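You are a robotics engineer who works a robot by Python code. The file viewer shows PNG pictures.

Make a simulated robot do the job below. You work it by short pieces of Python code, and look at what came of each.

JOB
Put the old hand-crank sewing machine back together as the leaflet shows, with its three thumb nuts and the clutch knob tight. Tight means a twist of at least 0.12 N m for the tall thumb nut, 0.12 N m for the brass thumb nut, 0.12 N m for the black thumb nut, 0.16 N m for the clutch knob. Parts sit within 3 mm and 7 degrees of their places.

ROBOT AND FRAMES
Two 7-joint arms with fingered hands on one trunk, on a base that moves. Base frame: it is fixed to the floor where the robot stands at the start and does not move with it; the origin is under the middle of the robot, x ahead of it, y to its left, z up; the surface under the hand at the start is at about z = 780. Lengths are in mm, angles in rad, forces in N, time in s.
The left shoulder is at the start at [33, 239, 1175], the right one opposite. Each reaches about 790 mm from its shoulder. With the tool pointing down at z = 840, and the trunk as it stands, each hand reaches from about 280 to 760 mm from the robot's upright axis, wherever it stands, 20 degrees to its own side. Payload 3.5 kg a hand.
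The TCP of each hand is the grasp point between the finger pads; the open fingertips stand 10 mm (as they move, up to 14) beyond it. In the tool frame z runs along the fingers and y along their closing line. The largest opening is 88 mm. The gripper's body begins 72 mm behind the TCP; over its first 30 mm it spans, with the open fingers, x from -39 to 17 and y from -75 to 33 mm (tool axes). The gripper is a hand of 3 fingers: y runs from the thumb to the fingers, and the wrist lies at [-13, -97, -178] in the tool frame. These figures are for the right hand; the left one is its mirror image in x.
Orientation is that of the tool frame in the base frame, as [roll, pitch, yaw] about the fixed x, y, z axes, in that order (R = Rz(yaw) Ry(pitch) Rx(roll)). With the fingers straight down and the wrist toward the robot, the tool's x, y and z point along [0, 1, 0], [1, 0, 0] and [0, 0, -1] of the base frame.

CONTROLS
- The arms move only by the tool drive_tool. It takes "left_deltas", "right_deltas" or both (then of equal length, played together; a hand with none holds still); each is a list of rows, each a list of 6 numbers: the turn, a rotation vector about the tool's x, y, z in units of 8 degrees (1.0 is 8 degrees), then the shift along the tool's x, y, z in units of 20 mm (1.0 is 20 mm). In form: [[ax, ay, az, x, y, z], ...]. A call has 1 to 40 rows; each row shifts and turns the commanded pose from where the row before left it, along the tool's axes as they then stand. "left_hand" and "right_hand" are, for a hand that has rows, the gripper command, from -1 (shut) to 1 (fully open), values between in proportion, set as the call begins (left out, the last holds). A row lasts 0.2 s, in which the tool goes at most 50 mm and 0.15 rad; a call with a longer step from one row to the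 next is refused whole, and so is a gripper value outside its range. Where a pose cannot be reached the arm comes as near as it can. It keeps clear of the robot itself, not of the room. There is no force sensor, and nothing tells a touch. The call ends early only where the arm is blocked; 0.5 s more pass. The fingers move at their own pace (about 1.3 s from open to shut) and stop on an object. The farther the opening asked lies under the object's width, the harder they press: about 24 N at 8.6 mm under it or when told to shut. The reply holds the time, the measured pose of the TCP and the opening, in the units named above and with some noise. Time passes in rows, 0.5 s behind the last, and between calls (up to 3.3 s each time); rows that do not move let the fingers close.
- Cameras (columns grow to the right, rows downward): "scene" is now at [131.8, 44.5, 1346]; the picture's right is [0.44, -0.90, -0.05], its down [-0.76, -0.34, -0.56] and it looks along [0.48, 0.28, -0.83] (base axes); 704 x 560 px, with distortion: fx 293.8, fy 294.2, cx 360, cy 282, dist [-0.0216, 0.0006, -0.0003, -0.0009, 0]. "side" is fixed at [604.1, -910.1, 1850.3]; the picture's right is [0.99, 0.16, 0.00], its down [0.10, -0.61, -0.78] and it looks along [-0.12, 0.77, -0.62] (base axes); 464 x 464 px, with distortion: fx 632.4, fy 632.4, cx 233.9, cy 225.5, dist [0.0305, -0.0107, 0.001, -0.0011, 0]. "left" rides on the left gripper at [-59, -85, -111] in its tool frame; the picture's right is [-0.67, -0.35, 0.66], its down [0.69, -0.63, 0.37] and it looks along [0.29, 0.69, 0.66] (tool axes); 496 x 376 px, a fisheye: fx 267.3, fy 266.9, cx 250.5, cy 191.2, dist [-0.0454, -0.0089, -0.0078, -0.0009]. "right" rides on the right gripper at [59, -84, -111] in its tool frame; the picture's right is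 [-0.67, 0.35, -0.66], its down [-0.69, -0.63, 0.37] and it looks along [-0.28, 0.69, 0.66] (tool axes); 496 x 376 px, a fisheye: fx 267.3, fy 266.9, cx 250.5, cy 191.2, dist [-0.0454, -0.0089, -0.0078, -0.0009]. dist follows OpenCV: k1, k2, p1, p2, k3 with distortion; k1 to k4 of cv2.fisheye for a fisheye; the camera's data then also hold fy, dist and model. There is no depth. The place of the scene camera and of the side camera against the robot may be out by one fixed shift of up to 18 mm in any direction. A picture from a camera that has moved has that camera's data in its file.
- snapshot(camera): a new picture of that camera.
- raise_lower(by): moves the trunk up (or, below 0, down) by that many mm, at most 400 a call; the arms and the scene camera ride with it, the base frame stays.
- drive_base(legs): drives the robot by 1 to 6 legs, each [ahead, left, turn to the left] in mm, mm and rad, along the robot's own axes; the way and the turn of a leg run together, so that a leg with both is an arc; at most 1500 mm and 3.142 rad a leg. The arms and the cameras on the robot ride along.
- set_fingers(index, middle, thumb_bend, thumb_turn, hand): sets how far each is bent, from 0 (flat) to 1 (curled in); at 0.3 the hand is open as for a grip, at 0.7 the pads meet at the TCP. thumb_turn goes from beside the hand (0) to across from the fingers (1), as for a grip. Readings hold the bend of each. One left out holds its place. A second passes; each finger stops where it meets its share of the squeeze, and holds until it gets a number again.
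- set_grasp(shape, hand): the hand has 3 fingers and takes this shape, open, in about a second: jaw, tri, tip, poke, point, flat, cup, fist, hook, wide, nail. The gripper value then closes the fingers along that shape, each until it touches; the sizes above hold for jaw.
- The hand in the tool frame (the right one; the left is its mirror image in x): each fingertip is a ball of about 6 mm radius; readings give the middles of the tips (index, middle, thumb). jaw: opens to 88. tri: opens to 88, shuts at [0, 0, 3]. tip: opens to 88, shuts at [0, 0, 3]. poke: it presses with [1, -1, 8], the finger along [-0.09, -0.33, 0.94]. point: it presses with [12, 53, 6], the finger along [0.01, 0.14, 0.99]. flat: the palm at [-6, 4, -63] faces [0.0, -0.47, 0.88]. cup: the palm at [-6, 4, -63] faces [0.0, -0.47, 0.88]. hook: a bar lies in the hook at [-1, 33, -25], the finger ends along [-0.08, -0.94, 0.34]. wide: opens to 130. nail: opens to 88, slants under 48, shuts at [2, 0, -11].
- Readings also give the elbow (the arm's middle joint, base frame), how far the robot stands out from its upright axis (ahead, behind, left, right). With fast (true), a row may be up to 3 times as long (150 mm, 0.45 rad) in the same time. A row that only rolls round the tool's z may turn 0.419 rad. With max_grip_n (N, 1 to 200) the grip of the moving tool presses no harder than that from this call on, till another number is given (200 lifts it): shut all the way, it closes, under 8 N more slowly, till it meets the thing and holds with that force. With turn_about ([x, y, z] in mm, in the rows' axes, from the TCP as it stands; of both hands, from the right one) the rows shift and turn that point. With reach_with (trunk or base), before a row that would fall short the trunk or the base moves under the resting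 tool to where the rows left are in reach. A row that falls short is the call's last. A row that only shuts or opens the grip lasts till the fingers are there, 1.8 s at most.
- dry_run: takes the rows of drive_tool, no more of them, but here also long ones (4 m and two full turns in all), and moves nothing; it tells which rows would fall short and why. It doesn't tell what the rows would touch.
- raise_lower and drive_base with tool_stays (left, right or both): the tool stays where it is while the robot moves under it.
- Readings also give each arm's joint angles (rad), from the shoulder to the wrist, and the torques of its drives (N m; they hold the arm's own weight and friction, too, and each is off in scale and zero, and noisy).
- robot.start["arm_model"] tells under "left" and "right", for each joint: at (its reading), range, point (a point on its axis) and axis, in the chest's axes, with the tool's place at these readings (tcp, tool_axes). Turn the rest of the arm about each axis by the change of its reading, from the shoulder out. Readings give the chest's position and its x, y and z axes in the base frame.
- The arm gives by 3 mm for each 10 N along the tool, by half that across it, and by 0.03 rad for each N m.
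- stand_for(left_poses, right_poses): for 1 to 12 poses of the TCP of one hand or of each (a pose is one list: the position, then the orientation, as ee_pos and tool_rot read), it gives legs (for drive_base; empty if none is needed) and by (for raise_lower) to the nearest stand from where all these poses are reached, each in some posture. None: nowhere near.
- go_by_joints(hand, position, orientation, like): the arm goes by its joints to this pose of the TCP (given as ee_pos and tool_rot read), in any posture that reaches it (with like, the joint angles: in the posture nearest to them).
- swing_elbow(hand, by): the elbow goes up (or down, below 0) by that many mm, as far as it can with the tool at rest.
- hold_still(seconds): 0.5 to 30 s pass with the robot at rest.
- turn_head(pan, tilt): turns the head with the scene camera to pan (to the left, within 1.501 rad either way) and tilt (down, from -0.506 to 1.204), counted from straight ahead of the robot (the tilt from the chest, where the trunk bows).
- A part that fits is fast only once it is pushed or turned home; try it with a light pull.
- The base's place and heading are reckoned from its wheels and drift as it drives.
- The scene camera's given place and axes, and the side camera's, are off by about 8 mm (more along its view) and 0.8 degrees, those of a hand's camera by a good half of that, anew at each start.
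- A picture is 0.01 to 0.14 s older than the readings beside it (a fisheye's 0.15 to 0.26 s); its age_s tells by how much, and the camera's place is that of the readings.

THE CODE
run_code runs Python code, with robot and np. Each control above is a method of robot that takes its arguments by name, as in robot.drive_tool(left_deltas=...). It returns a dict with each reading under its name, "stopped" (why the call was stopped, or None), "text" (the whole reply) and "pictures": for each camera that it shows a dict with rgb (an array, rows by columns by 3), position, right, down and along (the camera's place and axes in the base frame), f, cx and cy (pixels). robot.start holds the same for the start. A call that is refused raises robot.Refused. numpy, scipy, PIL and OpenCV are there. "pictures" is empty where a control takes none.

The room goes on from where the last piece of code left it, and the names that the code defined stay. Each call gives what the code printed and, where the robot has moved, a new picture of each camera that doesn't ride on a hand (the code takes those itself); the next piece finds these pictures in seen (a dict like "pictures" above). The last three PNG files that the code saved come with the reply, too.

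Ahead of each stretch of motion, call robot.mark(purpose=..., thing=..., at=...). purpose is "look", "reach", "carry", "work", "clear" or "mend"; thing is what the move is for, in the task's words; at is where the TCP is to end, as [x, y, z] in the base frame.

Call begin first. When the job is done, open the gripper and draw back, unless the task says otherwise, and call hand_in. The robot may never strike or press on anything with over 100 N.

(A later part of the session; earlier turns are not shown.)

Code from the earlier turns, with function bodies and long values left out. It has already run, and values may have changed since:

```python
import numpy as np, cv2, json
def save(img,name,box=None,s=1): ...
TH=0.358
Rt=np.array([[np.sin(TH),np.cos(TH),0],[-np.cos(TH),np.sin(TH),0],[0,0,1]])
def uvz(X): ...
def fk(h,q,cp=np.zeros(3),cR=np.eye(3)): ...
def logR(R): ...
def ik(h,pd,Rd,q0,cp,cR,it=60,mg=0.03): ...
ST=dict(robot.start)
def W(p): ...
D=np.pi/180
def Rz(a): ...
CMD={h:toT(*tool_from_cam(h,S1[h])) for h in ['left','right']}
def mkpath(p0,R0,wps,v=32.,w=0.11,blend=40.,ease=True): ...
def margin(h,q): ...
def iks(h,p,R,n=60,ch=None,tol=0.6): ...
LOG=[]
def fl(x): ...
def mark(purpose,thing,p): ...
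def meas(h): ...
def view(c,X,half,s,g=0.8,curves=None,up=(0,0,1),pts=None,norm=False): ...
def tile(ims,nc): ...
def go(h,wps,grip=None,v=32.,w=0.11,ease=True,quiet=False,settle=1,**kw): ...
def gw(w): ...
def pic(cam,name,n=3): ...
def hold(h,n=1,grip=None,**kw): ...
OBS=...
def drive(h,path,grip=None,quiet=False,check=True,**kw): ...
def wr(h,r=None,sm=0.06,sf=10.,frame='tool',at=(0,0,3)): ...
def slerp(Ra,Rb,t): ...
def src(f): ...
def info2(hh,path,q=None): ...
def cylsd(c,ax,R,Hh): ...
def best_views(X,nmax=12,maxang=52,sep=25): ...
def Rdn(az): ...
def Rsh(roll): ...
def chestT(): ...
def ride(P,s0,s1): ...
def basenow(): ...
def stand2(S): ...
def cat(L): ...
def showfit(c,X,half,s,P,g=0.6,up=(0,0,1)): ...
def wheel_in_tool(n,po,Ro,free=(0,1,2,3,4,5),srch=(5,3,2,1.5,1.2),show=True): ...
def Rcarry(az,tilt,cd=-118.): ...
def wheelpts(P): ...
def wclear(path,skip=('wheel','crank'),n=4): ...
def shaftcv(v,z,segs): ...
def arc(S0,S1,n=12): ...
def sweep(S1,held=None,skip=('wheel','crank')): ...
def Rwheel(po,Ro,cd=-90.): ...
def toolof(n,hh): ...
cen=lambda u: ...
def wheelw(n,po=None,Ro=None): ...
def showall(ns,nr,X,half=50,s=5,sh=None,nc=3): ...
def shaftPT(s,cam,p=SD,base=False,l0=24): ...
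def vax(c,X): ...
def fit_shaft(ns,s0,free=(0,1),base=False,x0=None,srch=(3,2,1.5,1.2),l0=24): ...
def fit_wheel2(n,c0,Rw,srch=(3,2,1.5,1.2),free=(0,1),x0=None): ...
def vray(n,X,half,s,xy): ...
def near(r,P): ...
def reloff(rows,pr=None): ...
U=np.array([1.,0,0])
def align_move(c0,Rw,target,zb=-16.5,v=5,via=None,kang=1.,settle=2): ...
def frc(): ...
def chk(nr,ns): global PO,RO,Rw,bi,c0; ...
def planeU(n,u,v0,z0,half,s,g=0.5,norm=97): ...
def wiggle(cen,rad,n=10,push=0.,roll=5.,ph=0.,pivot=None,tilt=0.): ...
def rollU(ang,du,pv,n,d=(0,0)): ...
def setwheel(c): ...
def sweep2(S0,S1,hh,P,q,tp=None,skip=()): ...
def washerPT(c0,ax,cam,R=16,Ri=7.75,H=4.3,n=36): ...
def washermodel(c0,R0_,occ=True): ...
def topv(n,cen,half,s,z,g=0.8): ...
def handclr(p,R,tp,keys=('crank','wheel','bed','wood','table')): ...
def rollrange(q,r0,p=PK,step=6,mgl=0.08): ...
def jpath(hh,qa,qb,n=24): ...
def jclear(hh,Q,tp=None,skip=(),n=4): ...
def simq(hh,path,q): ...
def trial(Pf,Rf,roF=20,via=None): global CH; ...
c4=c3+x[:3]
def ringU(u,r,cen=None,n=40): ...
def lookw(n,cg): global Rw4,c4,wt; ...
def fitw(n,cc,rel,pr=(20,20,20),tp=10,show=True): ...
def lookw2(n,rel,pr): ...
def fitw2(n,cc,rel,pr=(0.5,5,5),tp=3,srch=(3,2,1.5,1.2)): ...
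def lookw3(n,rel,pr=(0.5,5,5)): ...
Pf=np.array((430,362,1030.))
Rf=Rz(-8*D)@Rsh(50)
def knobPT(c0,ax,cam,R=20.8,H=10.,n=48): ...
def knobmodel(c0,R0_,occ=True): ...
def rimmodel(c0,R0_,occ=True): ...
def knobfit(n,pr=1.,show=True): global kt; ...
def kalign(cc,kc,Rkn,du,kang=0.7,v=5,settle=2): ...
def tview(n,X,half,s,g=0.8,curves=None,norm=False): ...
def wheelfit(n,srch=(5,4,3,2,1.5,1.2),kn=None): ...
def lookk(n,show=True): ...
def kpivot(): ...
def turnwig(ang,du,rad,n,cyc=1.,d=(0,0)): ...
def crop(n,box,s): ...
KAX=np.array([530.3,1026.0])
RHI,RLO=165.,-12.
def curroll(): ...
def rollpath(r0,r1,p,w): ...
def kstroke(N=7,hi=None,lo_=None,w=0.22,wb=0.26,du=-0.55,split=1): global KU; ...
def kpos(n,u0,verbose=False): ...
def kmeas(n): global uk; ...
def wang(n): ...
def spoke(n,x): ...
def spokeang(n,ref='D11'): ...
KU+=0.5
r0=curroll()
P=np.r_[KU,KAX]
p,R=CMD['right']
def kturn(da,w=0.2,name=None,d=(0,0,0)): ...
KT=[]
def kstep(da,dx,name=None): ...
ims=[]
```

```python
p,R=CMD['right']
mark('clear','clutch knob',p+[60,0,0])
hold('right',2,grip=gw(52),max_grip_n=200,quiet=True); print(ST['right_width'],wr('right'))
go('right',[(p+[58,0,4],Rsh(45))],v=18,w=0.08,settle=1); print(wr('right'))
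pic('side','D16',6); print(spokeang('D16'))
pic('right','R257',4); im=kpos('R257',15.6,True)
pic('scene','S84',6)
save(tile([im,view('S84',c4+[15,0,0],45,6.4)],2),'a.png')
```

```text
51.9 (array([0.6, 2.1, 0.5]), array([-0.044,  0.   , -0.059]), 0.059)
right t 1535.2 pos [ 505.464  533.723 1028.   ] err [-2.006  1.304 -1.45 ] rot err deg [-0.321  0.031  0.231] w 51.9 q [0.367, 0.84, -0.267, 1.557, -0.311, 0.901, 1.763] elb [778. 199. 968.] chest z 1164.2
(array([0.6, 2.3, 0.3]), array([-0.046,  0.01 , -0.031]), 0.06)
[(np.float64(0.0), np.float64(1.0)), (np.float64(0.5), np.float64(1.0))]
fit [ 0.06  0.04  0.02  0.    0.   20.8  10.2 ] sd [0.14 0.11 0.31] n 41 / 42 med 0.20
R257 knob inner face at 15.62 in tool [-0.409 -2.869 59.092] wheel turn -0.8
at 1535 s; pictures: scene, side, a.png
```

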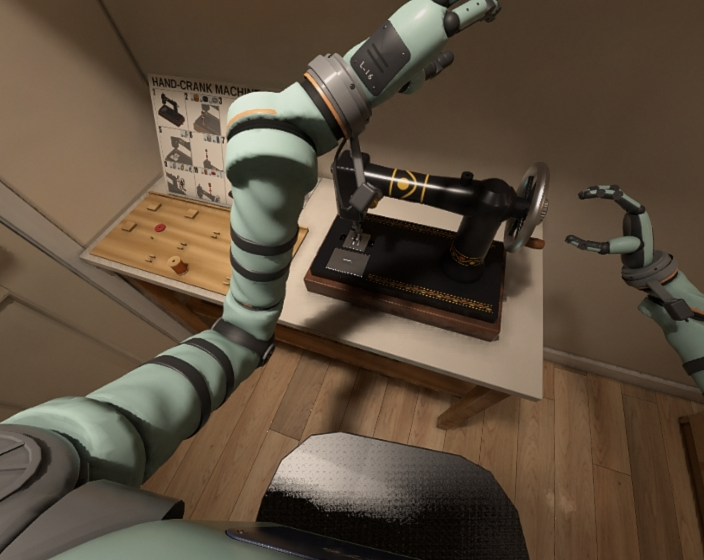

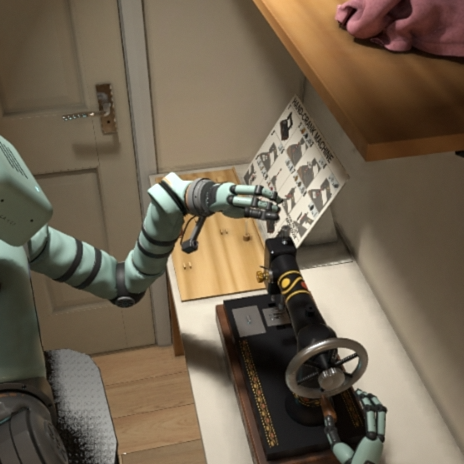

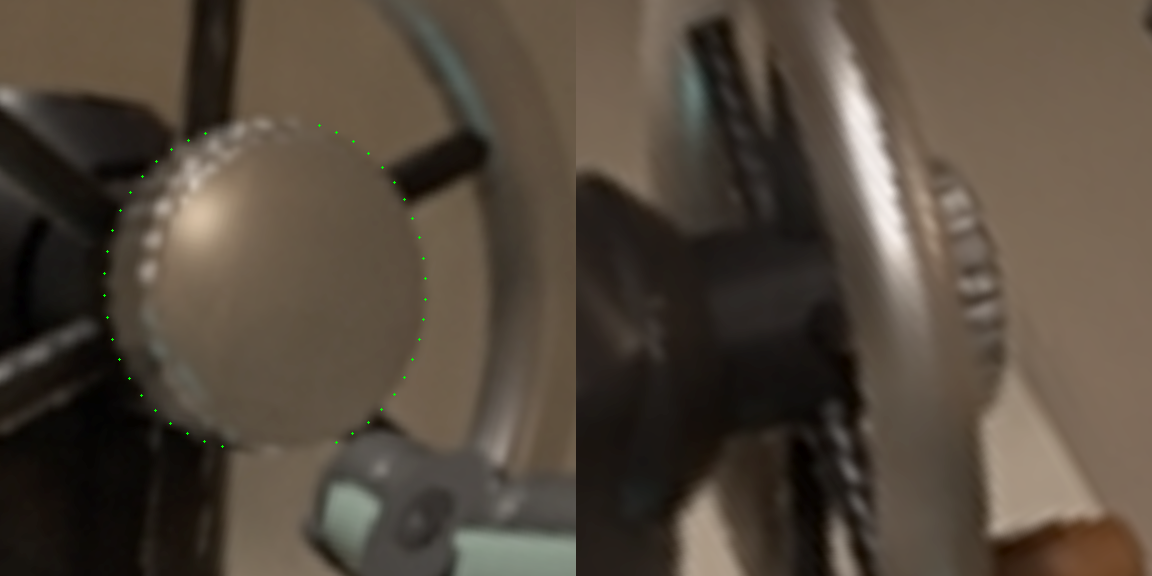

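```python
PN=np.array([-198,535,820.]); ns=best_views(PN,8,maxang=58); print(ns)
save(tile([view(n,PN,(24,42),7,norm=99.7) for n in ns],4),'a.png')
BS=np.array([338,527,1054.]); ns2=best_views(BS,8,maxang=60); print(ns2)
save(tile([view(n,BS,24,7,norm=99.0,g=0.6) for n in ns2+['S84','S80','D16','L359_5']],4),'b.png')
```

```text
['L15', 'L49', 'L50', 'R178', 'R180', 'L4', 'L232', 'L35']
['R229', 'R196', 'L164', 'R248', 'R1', 'R198', 'R194', 'R255_1']
at 1535 s; pictures: a.png, b.png
```

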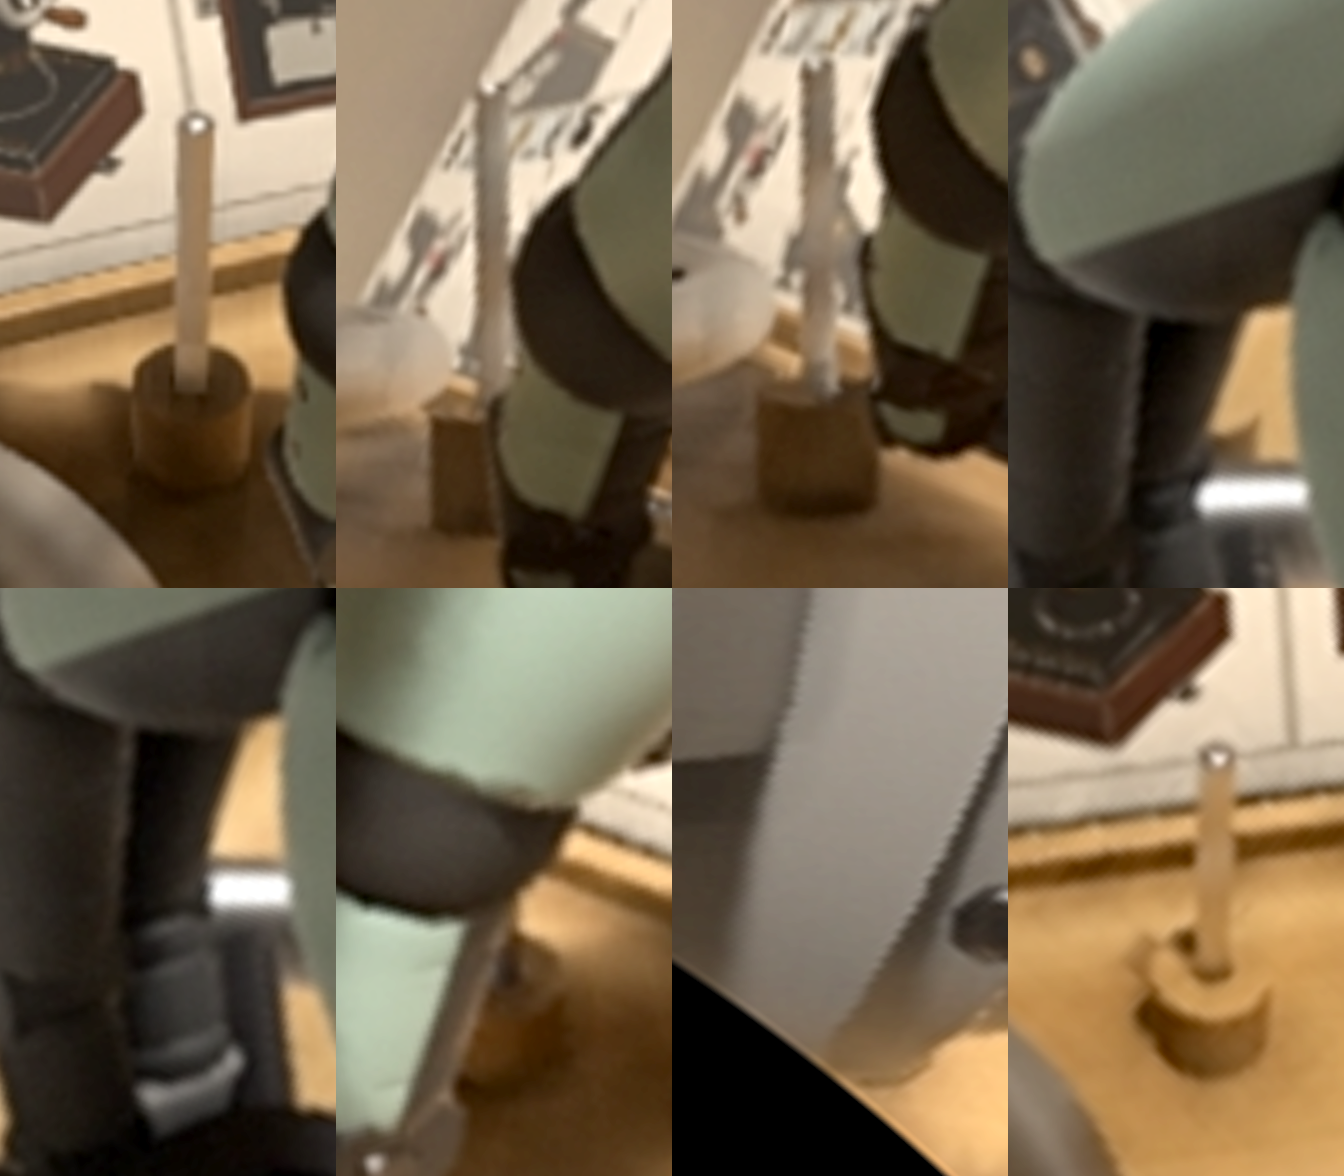

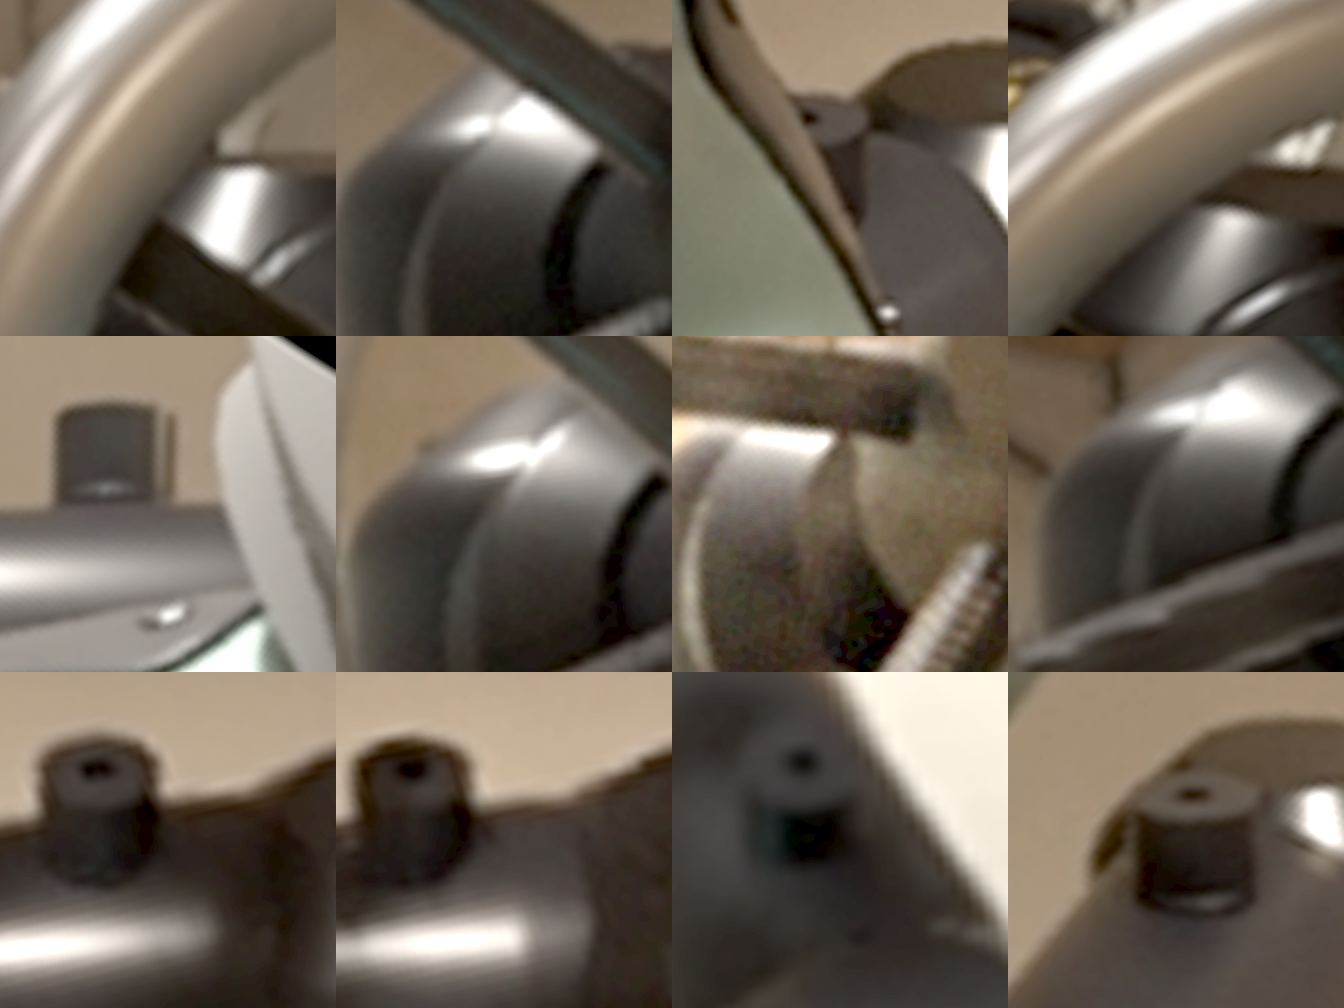

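```python
S0=basenow(); print(S0)
BS=np.array([329,530,1066.]); PINT=np.array([-200,540,850.]); FE=np.array([-400,461,790.]); SPL=np.array([-252,371,826.])
OBS['boss']=cylsd(BS-[0,0,10],np.array([0,0,1.]),8.3,10); OBS['knob']=cylsd(np.array([444,531,1026.]),U,21,8)
tp0=[[7,20,3],[-7,20,3],[0,-21,3]]
pc,Rc=CMD['right']; pathA=mkpath(pc,Rc,[(np.array([500,450,1030.]),slerp(Rc,Rf,0.5)),(Pf,Rf)],v=36,w=0.11); CH=None; qT=info2('right',pathA)
def seq(hh,q,P0,wl,lab):
    for name,wps in wl:
        path=mkpath(*P0,wps,v=36,w=0.11); print('  ',name,end=': '); q2=info2(hh,path,q); print('      ',end=''); jclear(hh,simq(hh,path,q),tp=tp0,skip=('tray','table','spin','spool','boss'),n=3); q=q2; P0=path[-1]
    return q
for S in [(-20,-5,22),(-50,0,25),(0,-10,30)]:
    CH=None; CH=stand2(S); P1=ride((Pf,Rf),S0,S); print('== right',S)
    a=120; b=90
    up=lambda X,az:[(X+[0,-10,70],Rdn(az)),(np.array([-20,400,1080.]),Rdn((az+b)/2)),(np.array([200,450,1170.]),Rdn(b)),(BS+[0,0,70],Rdn(b))]
    dn=lambda X,az:[(np.array([200,450,1170.]),Rdn(b)),(np.array([-20,400,1080.]),Rdn((az+b)/2)),(X+[0,-10,70],Rdn(az)),(X,Rdn(az))]
    seq('right',qT,P1,[('pin',[(PINT+[0,-30,70],Rdn(a)),(PINT,Rdn(a))]),('place',up(PINT,a)),('felt',dn(FE,140)),('place',up(FE,140)),('spool',dn(SPL,130))],'')
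CH=None
```

```text
(np.float64(351.4378458428817), np.float64(-12.966514925565905), 7.792226013779197)
right 8 ok True [-0.13  0.64 -0.25  2.25 -0.34  0.47  1.56] mg 0.26 (row 7, q4) maxdq 0.14 elb [764.  53. 915.] wr [599. 285. 948.]
== right (-20, -5, 22)
   pin: right 19 ok True [ 1.27  0.57 -1.27  1.51  1.04 -1.36  1.6 ] mg 0.17 (row 5, q4) maxdq 0.18 elb [ 142.  435. 1075.] wr [-140.  462. 1028.]
      jclear [('head', (8, 'fore', 18)), ('plate', (10, 'fore', 18)), ('brassnut', (12, 'fore', 12))]
   place: right 23 ok False [ 0.33  1.17  0.78  2.    2.31 -2.83  1.67] mg 0.03 (row 10, q4) maxdq 0.81 elb [ 420.  306. 1068.] wr [ 342.  433. 1314.]
      jclear [('head', (8, 'fore', 0)), ('plate', (10, 'fore', 0)), ('guide', (18, 'fore', 0))]
   felt: right 28 ok False [ 1.4  -0.34 -0.91  0.19  0.83 -0.78  0.68] mg 0.03 (row 8, q4) maxdq 0.70 elb [ -76.  282. 1069.] wr [-314.  407.  969.]
      jclear [('brassnut', (-12, 'fore', 14)), ('tenstud', (-9, 'fore', 14)), ('discs', (0, 'fore', 14))]
   place: right 28 ok False [ 0.33  1.17  0.78  2.    2.31 -2.83  1.67] mg 0.03 (row 11, q6) maxdq 0.35 elb [ 420.  306. 1068.] wr [ 342.  433. 1314.]
      jclear [('brassnut', (-12, 'fore', 12)), ('tenstud', (-9, 'fore', 12)), ('discs', (-1, 'fore', 12))]
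   spool: right 24 ok False [ 0.87  0.2  -1.03  1.73  0.77 -1.82  1.59] mg 0.03 (row 8, q4) maxdq 0.72 elb [100. 343. 949.] wr [-180.  305. 1004.]
      jclear [('brassnut', (-6, 'fore', 14)), ('tenstud', (-1, 'fore', 14)), ('discs', (1, 'fore', 14))]
== right (-50, 0, 25)
   pin: right 19 ok True [ 1.18  0.73 -1.24  1.69  1.03 -1.41  1.67] mg 0.14 (row 6, q4) maxdq 0.17 elb [ 143.  451. 1072.] wr [-140.  462. 1028.]
      jclear [('head', (-8, 'fore', 18)), ('plate', (-4, 'fore', 18)), ('guide', (5, 'fore', 18))]
   place: right 23 ok False [-0.75  1.43  1.33  1.94  1.99 -1.77  1.04] mg 0.03 (row 8, q4) maxdq 1.89 elb [ 450.  203. 1180.] wr [ 342.  433. 1314.]
      jclear [('head', (-8, 'fore', 0)), ('plate', (-4, 'fore', 0)), ('tallnut', (7, 'fore', 2))]
   felt: right 28 ok False [-1.12  2.54  1.08  2.23  0.61 -0.57  1.94] mg 0.03 (row 8, q4) maxdq 0.23 elb [ 239.  400. 1286.] wr [  -1.  437. 1132.]
      jclear [('tallnut', (72, 'middle', 7)), ('head', (82, 'middle', 7)), ('topstud', (82, 'middle', 7))]
   place: right 28 ok False [-0.78  1.43  1.34  1.94  1.99 -1.75  1.03] mg 0.03 (row 0, q2) maxdq 0.22 elb [ 450.  201. 1184.] wr [ 342.  433. 1314.]
      jclear [('tallnut', (72, 'middle', 19)), ('arm', (80, 'thumb', 27)), ('head', (82, 'middle', 19))]
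   spool: right 24 ok False [-1.12  2.54  1.01  2.45  0.64 -0.85  2.25] mg 0.03 (row 8, q4) maxdq 0.15 elb [ 239.  399. 1286.] wr [   2.  384. 1124.]
      jclear [('tallnut', (72, 'middle', 7)), ('head', (82, 'middle', 8)), ('arm', (82, 'thumb', 0))]
== right (0, -10, 30)
   pin: right 20 ok True [ 1.18  0.69 -1.2   1.59  1.03 -1.44  1.67] mg 0.15 (row 6, q4) maxdq 0.17 elb [ 144.  454. 1068.] wr [-140.  462. 1028.]
      jclear [('head', (-12, 'fore', 19)), ('plate', (-8, 'fore', 19)), ('guide', (0, 'fore', 19))]
   place: right 23 ok False [-0.02  1.22  1.07  2.05  2.27 -2.68  1.61] mg 0.03 (row 9, q4) maxdq 1.13 elb [ 439.  302. 1078.] wr [ 342.  433. 1314.]
      jclear [('head', (-12, 'fore', 0)), ('plate', (-8, 'fore', 0)), ('tallnut', (2, 'fore', 2))]
   felt: right 28 ok False [-1.12  2.54  1.1   2.25  0.71 -0.72  1.98] mg 0.03 (row 7, q4) maxdq 0.77 elb [ 253.  413. 1286.] wr [  13.  446. 1132.]
      jclear [('tallnut', (72, 'middle', 7)), ('head', (82, 'middle', 7)), ('topstud', (82, 'middle', 7))]
   place: right 28 ok False [-0.74  1.38  1.36  2.04  2.   -1.88  1.22] mg 0.03 (row 0, q2) maxdq 0.21 elb [ 483.  227. 1172.] wr [ 342.  433. 1314.]
      jclear [('tallnut', (72, 'middle', 19)), ('arm', (80, 'thumb', 27)), ('head', (82, 'middle', 19))]
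   spool: right 24 ok False [-1.12  2.54  1.06  2.23  0.98 -0.62  1.85] mg 0.03 (row 8, q4) maxdq 0.17 elb [ 253.  413. 1286.] wr [  31.  347. 1116.]
      jclear [('tallnut', (72, 'middle', 7)), ('head', (82, 'middle', 8)), ('arm', (82, 'thumb', 0))]
at 1535 s; pictures: none, as the robot has not moved
```

```python
last=None
for i,(hh,(pp,RR),r) in enumerate([l[:3] for l in LOG if len(l)>=3 and l[0]=='left' and isinstance(l[1],tuple)]):
    if pp[2]>1050 and RR[2,2]<-0.9 and (last is None or r['clock']-last>25):
        last=r['clock']; x,y,th=r['robot x, y, heading']; b=Rt.T@np.array([x,y,0])
        print(r['clock'],pp.round(),'az %.0f'%(np.arctan2(RR[1,1],RR[0,1])/D),np.round(r['left_joint angles'],2),'elb',uvz(r['left_elbow']).round(),'chest',uvz(r['chest position']).round(),'base',b[:2].round(),round((th-TH)/D))
print(sorted(set(round(l[2]['chest position'][2]/10)*10 for l in LOG if len(l)>=3 and isinstance(l[2],dict) and 'chest position' in l[2])))
print(chestT()); print(meas('left'),ST['left_joint angles'])
sf=robot.stand_for(left_poses=[fl(W(np.array([329,530,1140.])))+[0,0,0]]) if False else None
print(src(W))
```

```text
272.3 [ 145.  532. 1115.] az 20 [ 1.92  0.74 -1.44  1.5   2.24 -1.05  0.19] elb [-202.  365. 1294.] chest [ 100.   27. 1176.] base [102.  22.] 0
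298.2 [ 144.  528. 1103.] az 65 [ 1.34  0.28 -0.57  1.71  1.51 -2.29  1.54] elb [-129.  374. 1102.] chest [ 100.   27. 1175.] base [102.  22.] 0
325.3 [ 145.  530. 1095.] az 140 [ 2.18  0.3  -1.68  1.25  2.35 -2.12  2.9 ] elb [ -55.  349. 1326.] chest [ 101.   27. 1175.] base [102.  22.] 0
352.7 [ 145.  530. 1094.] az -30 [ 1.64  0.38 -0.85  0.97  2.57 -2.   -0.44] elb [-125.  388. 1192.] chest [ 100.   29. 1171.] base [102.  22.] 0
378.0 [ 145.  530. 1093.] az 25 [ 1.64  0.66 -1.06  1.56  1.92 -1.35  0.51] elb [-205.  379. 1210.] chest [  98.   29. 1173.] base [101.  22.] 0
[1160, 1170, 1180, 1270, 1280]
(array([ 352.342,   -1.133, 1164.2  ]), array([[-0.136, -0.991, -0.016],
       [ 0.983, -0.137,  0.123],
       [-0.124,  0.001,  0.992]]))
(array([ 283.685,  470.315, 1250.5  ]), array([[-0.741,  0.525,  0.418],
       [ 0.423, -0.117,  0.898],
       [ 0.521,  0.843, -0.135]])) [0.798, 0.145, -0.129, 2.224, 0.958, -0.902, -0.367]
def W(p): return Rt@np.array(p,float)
at 1535 s; pictures: none, as the robot has not moved
```

```python
def best_ik(hh,p,R,n=14):
    s=iks(hh,p,R,n=n); return s
for S in [(160,0,0),(200,5,0),(240,5,5),(200,5,-10)]:
    CH=None; CH=stand2(S); print('== left',S)
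    for nm,X,azs in [('boss',BS+[0,0,80],(0,25,50)),('pin',PINT,(60,90)),('felt',FE,(90,120)),('spool',SPL,(60,90))]:
        for az in azs:
            s=best_ik('left',X,Rdn(az),10)
            print('  ',nm,az,[(q.round(1).tolist(),round(float(margin('left',q).min()),2),int(pts[3][2])) for q,pts in s[:2]])
CH=None
```

```text
== left (160, 0, 0)
   boss 0 [([1.9, 0.1, -0.9, 0.6, -1.9, 1.7, 2.0], 0.52, 1238), ([1.9, -0.3, 0.6, 0.6, 2.6, 2.2, 1.5], 0.1, 1198)]
   boss 25 [([2.1, 0.3, -1.4, 1.0, 2.3, -1.2, 0.3], 0.52, 1294), ([2.0, 0.3, -1.3, 1.0, -1.6, 1.2, 2.8], 0.23, 1281)]
   boss 50 [([1.6, -0.3, -0.0, 1.1, 1.0, -2.2, 0.9], 0.13, 1133), ([2.1, 0.3, -1.4, 1.1, -1.9, 1.3, -2.9], 0.11, 1291)]
   pin 60 [([0.8, 0.0, 1.0, 1.5, 0.9, -2.2, -0.4], 0.41, 940), ([1.5, -0.1, 2.0, 1.6, -0.0, -1.9, -1.2], 0.33, 1084)]
   pin 90 [([0.4, 0.4, 0.2, 1.7, 0.9, -1.7, 0.5], 0.81, 911), ([0.7, 1.2, -0.8, 1.7, 1.1, -1.0, 1.0], 0.8, 1085)]
   felt 90 [([0.7, 1.5, -1.2, 1.4, 2.1, -0.3, -0.2], 0.79, 1147), ([0.9, 0.2, 1.6, 1.4, 0.5, -1.8, -0.7], 0.63, 960)]
   felt 120 [([0.1, 0.8, 0.2, 1.5, 0.9, -1.2, 0.8], 1.02, 962), ([0.8, 0.1, 1.4, 1.5, 2.5, 1.5, 2.0], 0.37, 936)]
   spool 60 [([0.4, 1.8, -1.1, 2.0, 1.8, -0.2, -0.3], 0.53, 1205), ([1.1, -0.1, 1.8, 2.0, 1.6, 2.8, -0.1], 0.08, 987)]
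   spool 90 [([0.2, 1.7, -0.8, 2.1, 0.6, -0.6, 1.5], 0.36, 1194), ([1.2, -0.3, 1.9, 2.2, 0.5, -2.2, -0.9], 0.15, 992)]
== left (200, 5, 0)
   boss 0 [([1.7, -0.3, 0.4, 0.9, 1.4, -2.5, 0.1], 0.13, 1157), ([1.7, -0.3, 0.6, 0.9, 2.3, 2.5, 1.2], 0.07, 1162)]
   boss 25 [([2.6, 0.3, -2.4, 1.2, -2.6, -0.8, -0.6], 0.13, 1393)]
   boss 50 [([1.5, -0.2, -0.0, 1.3, 1.1, -2.4, 1.0], 0.17, 1110), ([2.7, 0.2, -2.4, 1.3, -0.2, 0.6, 2.9], 0.06, 1410)]
   pin 60 [([1.4, 1.4, -1.8, 1.5, -0.9, 0.4, 2.3], 0.66, 1193), ([0.5, 1.1, -0.3, 1.5, -2.1, 1.2, 2.4], 0.61, 1029)]
   pin 90 [([0.8, 1.4, -1.0, 1.7, -2.3, 0.8, -2.6], 0.42, 1133), ([1.0, -0.1, 1.3, 1.7, 2.3, 1.8, 1.6], 0.26, 963)]
   felt 90 [([0.8, 0.4, 1.5, 1.2, 0.5, -1.8, -0.7], 0.77, 962), ([1.1, 0.4, 1.8, 1.2, 2.3, 1.7, 1.1], 0.58, 1008)]
   felt 120 [([0.2, 0.9, 0.2, 1.4, 1.0, -1.2, 0.6], 1.15, 972), ([0.8, 1.5, -1.5, 1.4, -2.3, 0.4, -2.0], 0.52, 1160)]
   spool 60 [([-0.2, 1.0, 0.2, 1.8, 1.7, -1.2, -0.3], 0.67, 1022), ([-0.1, 1.7, -0.5, 1.9, -1.1, 0.3, 2.2], 0.66, 1191)]
   spool 90 [([-0.3, 1.5, -0.1, 2.0, -2.5, 0.6, -2.5], 0.36, 1151), ([0.5, -0.1, 1.2, 2.1, 1.0, -2.3, -0.2], 0.31, 882)]
== left (240, 5, 5)
   boss 0 [([2.3, 0.3, -2.1, 0.9, -2.7, -1.3, -0.8], 0.12, 1342), ([1.7, -0.3, 0.5, 0.9, 2.5, 2.6, 1.2], 0.1, 1161)]
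   boss 25 [([2.0, 0.5, -1.4, 1.2, -1.4, 1.2, 2.7], 0.27, 1294), ([1.6, 0.2, -0.5, 1.2, -2.6, 1.9, 2.4], 0.25, 1164)]
   boss 50 [([2.4, 0.4, -1.9, 1.3, 2.4, -0.8, 0.6], 0.44, 1378), ([2.3, 0.5, -1.8, 1.3, -1.4, 0.9, -2.9], 0.11, 1360)]
   pin 60 [([1.2, 0.1, 1.4, 1.3, 2.2, 2.1, 0.9], 0.47, 1013), ([1.2, 1.3, -1.6, 1.3, 2.4, -0.6, -0.7], 0.42, 1162)]
   pin 90 [([0.9, 1.3, -1.1, 1.5, 1.4, -0.8, 0.7], 1.01, 1121), ([0.6, 0.3, 0.5, 1.5, 0.9, -1.8, 0.1], 0.69, 923)]
   felt 90 [([0.8, 1.3, -1.2, 0.9, -0.9, 0.6, 2.1], 0.83, 1102), ([1.3, 1.2, -2.4, 0.9, -2.3, -0.6, -1.5], 0.16, 1153)]
   felt 120 [([1.0, 1.4, -1.7, 1.1, 1.4, -0.3, 0.9], 0.89, 1148), ([0.6, 0.4, 0.9, 1.1, 0.5, -1.4, -0.0], 0.82, 939)]
   spool 60 [([1.4, 0.2, 2.2, 1.7, 0.0, -2.3, -1.6], 0.41, 1081), ([0.1, 0.7, 0.5, 1.7, -2.6, 1.8, 1.8], 0.31, 932)]
   spool 90 [([0.5, 0.0, 1.1, 1.9, 1.0, -2.2, -0.2], 0.4, 888), ([1.6, 1.7, -2.4, 1.9, -0.0, -0.2, 2.0], 0.2, 1238)]
== left (200, 5, -10)
   boss 0 [([1.8, 0.6, -1.0, 1.2, -1.7, 1.5, 2.3], 0.7, 1234), ([1.9, 0.7, -1.3, 1.2, 2.5, -1.3, -0.1], 0.37, 1274)]
   boss 25 [([2.6, 0.5, -2.5, 1.4, -2.8, -0.7, -0.5], 0.07, 1420), ([1.5, -0.4, 0.5, 1.4, 1.8, 2.8, 1.3], 0.03, 1104)]
   boss 50 [([1.5, 0.3, -0.5, 1.5, 1.6, -2.3, 1.3], 0.61, 1134), ([2.6, 0.5, -2.3, 1.5, 2.6, -0.6, 0.6], 0.22, 1425)]
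   pin 60 [([0.2, 1.4, -0.3, 1.6, -1.7, 0.8, 2.5], 0.45, 1109), ([1.6, 1.6, -2.3, 1.6, -0.1, 0.3, 1.6], 0.23, 1238)]
   pin 90 [([0.1, 0.8, 0.3, 1.8, 1.1, -1.5, 0.6], 0.75, 954), ([0.2, 1.5, -0.4, 1.8, 1.2, -0.8, 0.9], 0.74, 1127)]
   felt 90 [([0.2, 0.6, 0.9, 1.2, 1.2, -1.6, -0.3], 1.04, 933), ([-0.2, 1.1, 0.2, 1.2, 1.7, -0.8, -0.2], 0.94, 1045)]
   felt 120 [([0.7, 0.3, 1.6, 1.5, 0.4, -1.6, -0.3], 0.71, 927), ([-0.3, 1.3, 0.0, 1.4, -2.4, 0.8, -2.6], 0.4, 1078)]
   spool 60 [([-0.9, 1.4, 0.3, 1.9, 2.1, -0.5, -0.6], 0.3, 1164), ([-0.9, 1.5, 0.3, 1.9, -1.1, 0.4, 2.1], 0.21, 1192)]
   spool 90 [([-0.3, 0.4, 0.8, 2.1, 1.3, -1.7, 0.2], 0.41, 901), ([-0.8, 1.3, 0.4, 2.1, -2.4, 0.6, -2.7], 0.27, 1130)]
at 1535 s; pictures: none, as the robot has not moved
```

```python
qL=np.array(ST['left_joint angles']); PL=meas('left')
def toboss(X,az,b): return [(X+[0,-5,60],Rdn(az)),(np.array([-90,460,1010.]),Rdn(az*0.75+b*0.25)),(np.array([90,430,1170.]),Rdn(az*0.3+b*0.7)),(np.array([250,480,1190.]),Rdn(b)),(BS+[0,0,95],Rdn(b))]
def fromboss(X,az,b): return toboss(X,az,b)[::-1][1:]+[(X,Rdn(az))]
for S in [(190,5,-10),(190,5,-5),(160,10,-10),(220,5,-12)]:
    CH=None; CH=stand2(S); P1=ride(PL,S0,S); print('== left',S,P1[0].round())
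    b=50
    seq('left',qL,P1,[('pin',[(np.array([-60,450,1100.]),slerp(P1[1],Rdn(80),0.6)),(PINT+[0,-20,70],Rdn(80)),(PINT,Rdn(80))]),('place',toboss(PINT,80,b)),('felt',fromboss(FE,95,b)),('place',toboss(FE,95,b)),('spool',fromboss(SPL,80,b)),('place',toboss(SPL,80,b))],'')
CH=None
```

```text
== left (190, 5, -10) [ 273.  486. 1250.]
   pin: left 21 ok False [-1.12  2.4   0.31  1.68 -0.63 -0.14  2.97] mg 0.03 (row 4, q4) maxdq 2.00 elb [-232.  283. 1273.] wr [-224.  443. 1034.]
      jclear [('leaflet', (46, 'index', 20)), ('tallnut', (79, 'thumb', 5)), ('topstud', (89, 'thumb', 5))]
   place: left 23 ok False [-1.07  2.54  1.66  1.72  1.79 -1.08  1.23] mg 0.03 (row 0, q7) maxdq 1.24 elb [-169.  280. 1351.] wr [  64.  447. 1353.]
      jclear [('leaflet', (47, 'index', 0)), ('tallnut', (88, 'index', 15)), ('plate', (97, 'middle', 11))]
   felt: left 28 ok False [-0.19  1.54 -0.39  1.32  2.1  -0.31 -0.26] mg 0.03 (row 0, q2) maxdq 0.40 elb [-331.  146. 1140.] wr [-404.  363.  968.]
      jclear [('leaflet', (76, 'middle', 27)), ('tallnut', (88, 'index', 6)), ('topstud', (98, 'index', 6))]
   place: left 28 ok False [-1.07  2.54  1.67  1.71  1.79 -1.09  1.24] mg 0.03 (row 21, q2) maxdq 0.56 elb [-169.  281. 1351.] wr [  64.  448. 1355.]
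      jclear [('leaflet', (81, 'middle', 0)), ('tallnut', (88, 'index', 20)), ('topstud', (98, 'index', 20))]
   spool: left 25 ok False [-0.9   1.4   0.33  2.03  1.12 -0.43  0.51] mg 0.03 (row 0, q2) maxdq 0.14 elb [-335.   46. 1165.] wr [-281.  278. 1004.]
      jclear [('tallnut', (88, 'index', 6)), ('plate', (97, 'middle', 10)), ('topstud', (98, 'index', 6))]
   place: left 25 ok False [-1.1   2.54  1.71  1.69  1.77 -1.13  1.25] mg 0.03 (row 18, q2) maxdq 0.35 elb [-170.  284. 1347.] wr [  62.  453. 1361.]
      jclear [('tallnut', (88, 'index', 17)), ('plate', (97, 'middle', 13)), ('topstud', (98, 'index', 17))]
== left (190, 5, -5) [ 231.  491. 1250.]
   pin: left 21 ok False [-1.12  2.54  0.33  1.63  2.02  0.14  0.24] mg 0.03 (row 4, q4) maxdq 1.20 elb [-224.  274. 1276.] wr [-228.  437. 1040.]
      jclear [('leaflet', (52, 'index', 19)), ('tallnut', (90, 'thumb', 4)), ('topstud', (100, 'thumb', 4))]
   place: left 23 ok False [-1.05  2.54  1.66  1.74  1.76 -1.02  1.23] mg 0.03 (row 0, q2) maxdq 1.02 elb [-191.  245. 1354.] wr [  30.  428. 1357.]
      jclear [('leaflet', (52, 'index', 0)), ('tallnut', (90, 'index', 15)), ('plate', (97, 'middle', 11))]
   felt: left 28 ok False [-1.12  2.43 -0.18  1.34  1.64  0.54  0.59] mg 0.03 (row 0, q2) maxdq 1.31 elb [-301.  182. 1260.] wr [-416.  358. 1065.]
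      jclear [('casing', (84, 'wrist', 27)), ('wallL', (90, 'flange', 27)), ('tallnut', (90, 'index', 6))]
   place: left 28 ok False [-1.06  2.54  1.68  1.72  1.75 -1.04  1.24] mg 0.03 (row 7, q2) maxdq 1.30 elb [-192.  246. 1353.] wr [  29.  431. 1361.]
      jclear [('casing', (85, 'wrist', 0)), ('tallnut', (90, 'index', 20)), ('wallL', (92, 'flange', 0))]
   spool: left 25 ok False [-0.71  1.66  0.09  2.01  0.89 -0.31  0.83] mg 0.03 (row 0, q2) maxdq 0.26 elb [-341.   72. 1195.] wr [-281.  278. 1004.]
      jclear [('tallnut', (91, 'index', 6)), ('plate', (97, 'middle', 10)), ('head', (99, 'middle', 10))]
   place: left 25 ok False [-1.09  2.54  1.72  1.71  1.74 -1.08  1.25] mg 0.03 (row 17, q2) maxdq 0.44 elb [-192.  249. 1350.] wr [  27.  434. 1366.]
      jclear [('tallnut', (91, 'index', 17)), ('plate', (97, 'middle', 13)), ('head', (99, 'middle', 13))]
== left (160, 10, -10) [ 243.  491. 1250.]
   pin: left 21 ok False [-1.12  2.46  0.31  1.72 -0.5  -0.21  2.93] mg 0.03 (row 4, q4) maxdq 1.53 elb [-247.  300. 1274.] wr [-229.  447. 1028.]
      jclear [('leaflet', (40, 'index', 20)), ('tallnut', (82, 'thumb', 4)), ('topstud', (92, 'thumb', 4))]
   place: left 23 ok False [-0.82  2.54  1.37  1.7   1.82 -0.96  1.29] mg 0.03 (row 4, q2) maxdq 0.65 elb [-207.  313. 1307.] wr [  35.  453. 1370.]
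      jclear [('leaflet', (45, 'index', 0)), ('tallnut', (89, 'index', 15)), ('plate', (97, 'middle', 11))]
   felt: left 28 ok False [-0.19  1.62 -0.47  1.47  1.75 -0.19  0.11] mg 0.03 (row 0, q2) maxdq 0.45 elb [-361.  156. 1161.] wr [-404.  363.  968.]
      jclear [('leaflet', (76, 'middle', 27)), ('tallnut', (89, 'index', 6)), ('handle', (90, 'fore', 27))]
   place: left 28 ok False [-0.79  2.54  1.32  1.71  1.83 -0.92  1.27] mg 0.03 (row 20, q2) maxdq 0.67 elb [-206.  311. 1310.] wr [  37.  455. 1366.]
      jclear [('leaflet', (81, 'middle', 0)), ('tallnut', (89, 'index', 20)), ('handle', (93, 'fore', 0))]
   spool: left 25 ok False [-0.88  1.4   0.29  2.13  0.91 -0.5   0.77] mg 0.03 (row 0, q2) maxdq 0.25 elb [-365.   53. 1163.] wr [-281.  278. 1004.]
      jclear [('tallnut', (89, 'index', 6)), ('plate', (97, 'middle', 10)), ('topstud', (98, 'index', 6))]
   place: left 25 ok False [-0.81  2.54  1.35  1.7   1.82 -0.95  1.28] mg 0.03 (row 17, q2) maxdq 0.24 elb [-207.  313. 1307.] wr [  35.  455. 1367.]
      jclear [('tallnut', (89, 'index', 17)), ('plate', (97, 'middle', 13)), ('topstud', (98, 'index', 17))]
== left (220, 5, -12) [ 320.  483. 1250.]
   pin: left 23 ok False [-1.12  2.43  0.13  1.59  1.6   0.3   0.58] mg 0.03 (row 4, q4) maxdq 1.61 elb [-188.  301. 1272.] wr [-229.  447. 1028.]
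      jclear [('leaflet', (40, 'index', 22)), ('tallnut', (76, 'thumb', 5)), ('topstud', (86, 'thumb', 5))]
   place: left 23 ok False [-0.83  2.54  1.42  1.69  1.89 -1.02  1.14] mg 0.03 (row 6, q2) maxdq 0.69 elb [-136.  320. 1308.] wr [ 112.  443. 1384.]
      jclear [('leaflet', (45, 'index', 0)), ('tallnut', (88, 'index', 15)), ('plate', (97, 'middle', 11))]
   felt: left 28 ok False [-0.3   1.37 -0.06  1.17  2.07 -0.54 -0.35] mg 0.03 (row 0, q2) maxdq 0.23 elb [-296.  134. 1103.] wr [-404.  363.  968.]
      jclear [('leaflet', (76, 'middle', 27)), ('tallnut', (88, 'index', 6)), ('topstud', (98, 'index', 6))]
   place: left 28 ok False [-0.82  2.54  1.39  1.69  1.9  -1.    1.14] mg 0.03 (row 22, q2) maxdq 0.31 elb [-136.  320. 1307.] wr [ 111.  451. 1376.]
      jclear [('leaflet', (81, 'middle', 0)), ('tallnut', (88, 'index', 20)), ('topstud', (98, 'index', 20))]
   spool: left 25 ok False [-0.94  1.28  0.42  1.95  1.43 -0.47  0.14] mg 0.03 (row 0, q2) maxdq 0.18 elb [-298.   32. 1152.] wr [-281.  278. 1004.]
      jclear [('tallnut', (88, 'index', 6)), ('plate', (97, 'middle', 10)), ('topstud', (98, 'index', 6))]
   place: left 25 ok False [-0.83  2.54  1.42  1.69  1.89 -1.02  1.14] mg 0.03 (row 19, q2) maxdq 0.15 elb [-136.  320. 1308.] wr [ 112.  443. 1384.]
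      jclear [('tallnut', (88, 'index', 17)), ('plate', (97, 'middle', 13)), ('topstud', (98, 'index', 17))]
at 1535 s; pictures: none, as the robot has not moved
```

```python
def qfor(hh,p,R,q0):
    cp,cR=chestT(); q,ok,pts=ik(hh,np.array(p,float),R,np.array(q0,float),cp,cR,it=120); return q if ok else None
def jposes(hh,qs,v=36,w=0.11,pe=None):
    """tool poses along a joint-space polyline, resampled to row limits; the model's end errors are blended out"""
    cp,cR=chestT(); Q=[]
    for a,b in zip(qs[:-1],qs[1:]): Q+=[a+(b-a)*s for s in np.linspace(0,1,41)[:-1]]
    Q.append(qs[-1]); P=[fk(hh,q,cp,cR)[:2] for q in Q]
    return [P[i] for i in range(8,len(P),8)]
for S in [(190,5,-10),(170,10,-10)]:
    CH=None; CH=stand2(S); print('==',S)
    qB=qfor('left',BS+[0,0,95],Rdn(45),[1.5,0.3,-0.5,1.5,1.6,-2.3,1.3]); qB2=qfor('left',BS+[0,0,45],Rdn(45),qB)
    qP=qfor('left',PINT+[0,0,50],Rdn(85),[0.5,0.5,0.1,1.8,1.1,-1.6,0.6]); qF=qfor('left',FE+[0,0,50],Rdn(100),[0.2,0.7,0.4,1.3,1.1,-1.4,0.2]); qS=qfor('left',SPL+[0,0,50],Rdn(90),[-0.1,0.7,0.3,2.1,1.2,-1.5,0.4])
    for nm,q in [('B',qB),('B2',qB2),('P',qP),('F',qF),('S',qS)]: print(nm,None if q is None else (q.round(2),round(float(margin('left',q).min()),2),fk('left',q,*chestT())[2][3].round()))
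    for nm,a,b in [('park-P',qL,qP),('P-B',qP,qB),('F-B',qF,qB),('S-B',qS,qB)]:
        print(nm,end=' '); jclear('left',jpath('left',a,b),tp=tp0,n=3); wp=jposes('left',[a,b]); print('    ',[(p.round().tolist(),round(float(np.arccos(-R[2,2])/D))) for p,R in wp])
CH=None
```

```text
== (190, 5, -10)
B (array([ 1.52,  0.27, -0.43,  1.44,  1.63, -2.24,  1.22]), 0.63, array([  50.,  406., 1145.]))
B2 (array([ 1.4 ,  0.25, -0.46,  1.52,  1.52, -2.17,  1.18]), 0.66, array([  42.,  400., 1105.]))
P (array([ 0.21,  0.74,  0.41,  1.83,  1.29, -1.77,  0.56]), 0.68, array([-228.,  188.,  948.]))
F (array([-0.08,  0.81,  0.7 ,  1.47,  1.32, -1.4 ,  0.16]), 1.04, array([-266.,  112.,  969.]))
S (array([-0.47,  0.71,  0.67,  2.2 ,  1.37, -1.47,  0.49]), 0.31, array([-257.,   -3.,  980.]))
park-P jclear [('tallnut', (8, 'thumb', 7)), ('topstud', (19, 'thumb', 7)), ('plate', (23, 'thumb', 9))]
     [([209.0, 555.0, 1158.0], 63), ([119.0, 595.0, 1067.0], 45), ([15.0, 602.0, 989.0], 28), ([-94.0, 582.0, 932.0], 13), ([-200.0, 540.0, 900.0], 0)]
P-B jclear [('head', (30, 'thumb', 16)), ('leaflet', (34, 'index', 6)), ('tallnut', (34, 'thumb', 16))]
     [([-82.0, 588.0, 923.0], 9), ([39.0, 613.0, 972.0], 14), ([153.0, 609.0, 1035.0], 14), ([251.0, 579.0, 1101.0], 9), ([329.0, 530.0, 1161.0], 0)]
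F-B jclear [('leaflet', (-10, 'middle', 9)), ('spin', (12, 'thumb', 6)), ('tray', (33, 'index', 3))]
     [([-235.0, 558.0, 838.0], 15), ([-61.0, 620.0, 893.0], 23), ([100.0, 632.0, 982.0], 23), ([232.0, 597.0, 1077.0], 15), ([329.0, 530.0, 1161.0], 0)]
S-B jclear [('head', (-1, 'thumb', 15)), ('plate', (-1, 'thumb', 15)), ('arm', (2, 'thumb', 17))]
     [([-146.0, 460.0, 862.0], 16), ([-12.0, 535.0, 899.0], 25), ([124.0, 572.0, 974.0], 25), ([242.0, 566.0, 1067.0], 16), ([329.0, 530.0, 1161.0], 0)]
== (170, 10, -10)
B (array([ 1.55,  0.23, -0.44,  1.4 ,  1.59, -2.21,  1.22]), 0.63, array([  45.,  407., 1149.]))
B2 (array([ 1.43,  0.21, -0.48,  1.47,  1.48, -2.14,  1.18]), 0.61, array([  37.,  403., 1110.]))
P (array([ 0.2 ,  0.72,  0.38,  1.89,  1.27, -1.79,  0.63]), 0.62, array([-244.,  191.,  944.]))
F (array([-0.11,  0.78,  0.69,  1.57,  1.29, -1.42,  0.23]), 0.94, array([-281.,  106.,  962.]))
S (array([-0.48,  0.69,  0.64,  2.27,  1.34, -1.5 ,  0.55]), 0.24, array([-273.,   -2.,  976.]))
park-P jclear [('tallnut', (14, 'thumb', 7)), ('topstud', (25, 'thumb', 7)), ('plate', (28, 'thumb', 9))]
     [([192.0, 555.0, 1160.0], 63), ([107.0, 592.0, 1070.0], 45), ([7.0, 599.0, 992.0], 29), ([-97.0, 580.0, 934.0], 13), ([-200.0, 540.0, 900.0], 0)]
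P-B jclear [('head', (32, 'thumb', 16)), ('leaflet', (33, 'index', 7)), ('tallnut', (36, 'thumb', 16))]
     [([-84.0, 589.0, 923.0], 9), ([37.0, 614.0, 971.0], 14), ([151.0, 611.0, 1035.0], 14), ([250.0, 580.0, 1101.0], 9), ([329.0, 530.0, 1161.0], 0)]
F-B jclear [('leaflet', (-12, 'middle', 9)), ('spin', (10, 'thumb', 6)), ('tray', (31, 'index', 3))]
     [([-236.0, 558.0, 836.0], 16), ([-62.0, 621.0, 890.0], 24), ([100.0, 633.0, 980.0], 24), ([232.0, 597.0, 1077.0], 15), ([329.0, 530.0, 1161.0], 0)]
S-B jclear [('head', (2, 'thumb', 17)), ('plate', (3, 'thumb', 15)), ('arm', (5, 'thumb', 17))]
     [([-150.0, 462.0, 862.0], 16), ([-17.0, 539.0, 898.0], 25), ([122.0, 576.0, 974.0], 26), ([241.0, 568.0, 1068.0], 17), ([329.0, 530.0, 1161.0], 0)]
at 1535 s; pictures: none, as the robot has not moved
```

```python
OBS['shelf']=lambda P: np.hypot(np.maximum(1490-P[:,2],0),np.maximum(490-P[:,1],0))
def toboss(X,az,b,zt=95): return [(X+[0,0,55],Rdn(az)),(np.array([-110,520,985.]),Rdn(az*0.8+b*0.2)),(np.array([10,555,1120.]),Rdn(az*0.55+b*0.45)),(np.array([145,560,1185.]),Rdn(az*0.3+b*0.7)),(np.array([280,540,1178.]),Rdn(b+3)),(BS+[0,0,zt],Rdn(b))]
def fromboss(X,az,b): return toboss(X,az,b)[::-1][1:]+[(X,Rdn(az))]
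for S in [(190,5,-10),(200,0,-8)]:
    CH=None; CH=stand2(S); P1=ride(PL,S0,S); print('== left',S,P1[0].round())
    b=45
    seq('left',qL,P1,[('pin',[(np.array([170,560,1200.]),slerp(P1[1],Rdn(85),0.3)),(np.array([0,580,1080.]),slerp(P1[1],Rdn(85),0.7)),(PINT+[10,-5,70],Rdn(85)),(PINT,Rdn(85))]),('place',toboss(PINT,85,b)),('felt',fromboss(FE,100,b)),('place',toboss(FE,100,b)),('spool',fromboss(SPL,85,b)),('place',toboss(SPL,85,b))],'')
CH=None
```

```text
== left (190, 5, -10) [ 273.  486. 1250.]
   pin: left 23 ok True [ 0.27  0.45  0.56  1.78  1.09 -1.8   0.31] mg 0.26 (row 8, q4) maxdq 0.11 elb [-159.  193.  903.] wr [-221.  444. 1028.]
      jclear [('leaflet', (40, 'index', 22)), ('tallnut', (56, 'thumb', 7)), ('topstud', (66, 'thumb', 7))]
   place: left 22 ok True [ 1.5   0.21 -0.35  1.44  1.59 -2.32  1.23] mg 0.37 (row 14, q6) maxdq 0.15 elb [  62.  401. 1134.] wr [ 251.  470. 1339.]
      jclear [('leaflet', (44, 'index', 0)), ('tallnut', (70, 'middle', 13)), ('topstud', (80, 'middle', 13))]
   felt: left 28 ok True [ 0.13  0.57  0.92  1.38  1.1  -1.51 -0.09] mg 0.34 (row 6, q6) maxdq 0.13 elb [-206.  153.  919.] wr [-396.  363.  968.]
      jclear [('tallnut', (71, 'middle', 7)), ('leaflet', (76, 'middle', 27)), ('topstud', (81, 'thumb', 6))]
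   place: left 28 ok True [ 1.48  0.16 -0.28  1.44  1.56 -2.39  1.23] mg 0.29 (row 20, q6) maxdq 0.13 elb [  74.  396. 1125.] wr [ 251.  470. 1339.]
      jclear [('tallnut', (71, 'middle', 19)), ('head', (76, 'fore', 27)), ('plate', (77, 'fore', 27))]
   spool: left 25 ok True [ 0.17  0.05  1.17  2.12  1.34 -2.24 -0.01] mg 0.24 (row 13, q6) maxdq 0.18 elb [-69. 131. 863.] wr [-273.  276. 1004.]
      jclear [('tallnut', (70, 'middle', 7)), ('head', (77, 'fore', 0)), ('plate', (78, 'fore', 0))]
   place: left 25 ok True [ 1.47  0.1  -0.22  1.44  1.53 -2.45  1.23] mg 0.19 (row 10, q6) maxdq 0.18 elb [  86.  390. 1118.] wr [ 251.  470. 1339.]
      jclear [('tallnut', (70, 'middle', 16)), ('head', (73, 'fore', 24)), ('plate', (75, 'fore', 24))]
== left (200, 0, -8) [ 266.  483. 1250.]
   pin: left 23 ok True [ 0.32  0.46  0.53  1.71  1.08 -1.78  0.28] mg 0.28 (row 2, q4) maxdq 0.10 elb [-154.  192.  908.] wr [-221.  444. 1028.]
      jclear [('leaflet', (40, 'index', 22)), ('tallnut', (56, 'thumb', 7)), ('topstud', (66, 'thumb', 7))]
   place: left 22 ok True [ 1.5   0.18 -0.33  1.41  1.57 -2.31  1.17] mg 0.36 (row 14, q6) maxdq 0.14 elb [  68.  388. 1133.] wr [ 251.  470. 1339.]
      jclear [('leaflet', (44, 'index', 0)), ('tallnut', (70, 'middle', 13)), ('topstud', (80, 'middle', 13))]
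   felt: left 28 ok True [ 0.19  0.6   0.87  1.31  1.09 -1.48 -0.11] mg 0.32 (row 6, q6) maxdq 0.13 elb [-205.  153.  927.] wr [-396.  363.  968.]
      jclear [('tallnut', (71, 'middle', 7)), ('leaflet', (76, 'middle', 27)), ('topstud', (81, 'thumb', 6))]
   place: left 28 ok True [ 1.49  0.12 -0.25  1.41  1.53 -2.38  1.17] mg 0.27 (row 20, q6) maxdq 0.13 elb [  82.  383. 1124.] wr [ 251.  470. 1339.]
      jclear [('tallnut', (71, 'middle', 19)), ('topstud', (81, 'thumb', 20)), ('leaflet', (81, 'middle', 0))]
   spool: left 25 ok True [ 0.2   0.08  1.12  2.07  1.31 -2.22 -0.02] mg 0.21 (row 13, q6) maxdq 0.17 elb [-70. 127. 865.] wr [-273.  276. 1004.]
      jclear [('tallnut', (70, 'middle', 7)), ('topstud', (80, 'middle', 7)), ('shelf', (82, 'wrist', 5))]
   place: left 25 ok True [ 1.47  0.05 -0.18  1.41  1.48 -2.45  1.16] mg 0.15 (row 10, q6) maxdq 0.17 elb [  95.  376. 1117.] wr [ 251.  470. 1339.]
      jclear [('tallnut', (70, 'middle', 16)), ('topstud', (80, 'middle', 16)), ('head', (82, 'fore', 23))]
at 1535 s; pictures: none, as the robot has not moved
```

```python
SL=(185,0,-10)
pc,Rc=CMD['right']; Pp=np.array([560,340,1000.]); Rp=Rz(-15*D)@Rsh(50)
pathA=mkpath(pc,Rc,[(np.array([540,440,1020.]),slerp(Rc,Rp,0.5)),(Pp,Rp)],v=36,w=0.11); q=info2('right',pathA); jclear('right',simq('right',pathA,None))
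print(ride((Pp,Rp),S0,SL)[0])
if margin('right',q).min()<0.15:
    Pp=np.array([470,365,1000.]); Rp=Rz(-10*D)@Rsh(50); pathA=mkpath(pc,Rc,[(np.array([515,440,1020.]),slerp(Rc,Rp,0.5)),(Pp,Rp)],v=36,w=0.11); q=info2('right',pathA); jclear('right',simq('right',pathA,None)); print(ride((Pp,Rp),S0,SL)[0])
mark('clear','clutch knob',Pp)
drive('right',pathA)
sweep(SL,skip=())
```

```text
right 8 ok True [-0.45  0.69  0.07  2.14 -0.31  0.87  1.43] mg 0.37 (row 7, q4) maxdq 0.14 elb [790. -32. 958.] wr [718. 243. 918.]
jclear [('crank', (39, 'thumb', 0)), ('knob', (50, 'middle', 0)), ('shaft', (59, 'middle', 0)), ('hub', (69, 'middle', 0))]
[ 491.441  272.355 1000.   ]
right t 1537.4 pos [556.96  339.462 998.9  ] err [-3.04  -0.538 -1.1  ] rot err deg [-0.239 -0.036  0.104] w 51.9 q [-0.449, 0.691, 0.07, 2.147, -0.307, 0.871, 1.436] elb [788. -31. 960.] chest z 1164.7
(185, 0, -10) sweep [('tray', (103, 'l:arm', 12)), ('table', (106, 'l:arm', 12)), ('wood', (109, 'l:arm', 12)), ('bed', (111, 'l:arm', 12))]
at 1537 s; pictures: scene, side
```

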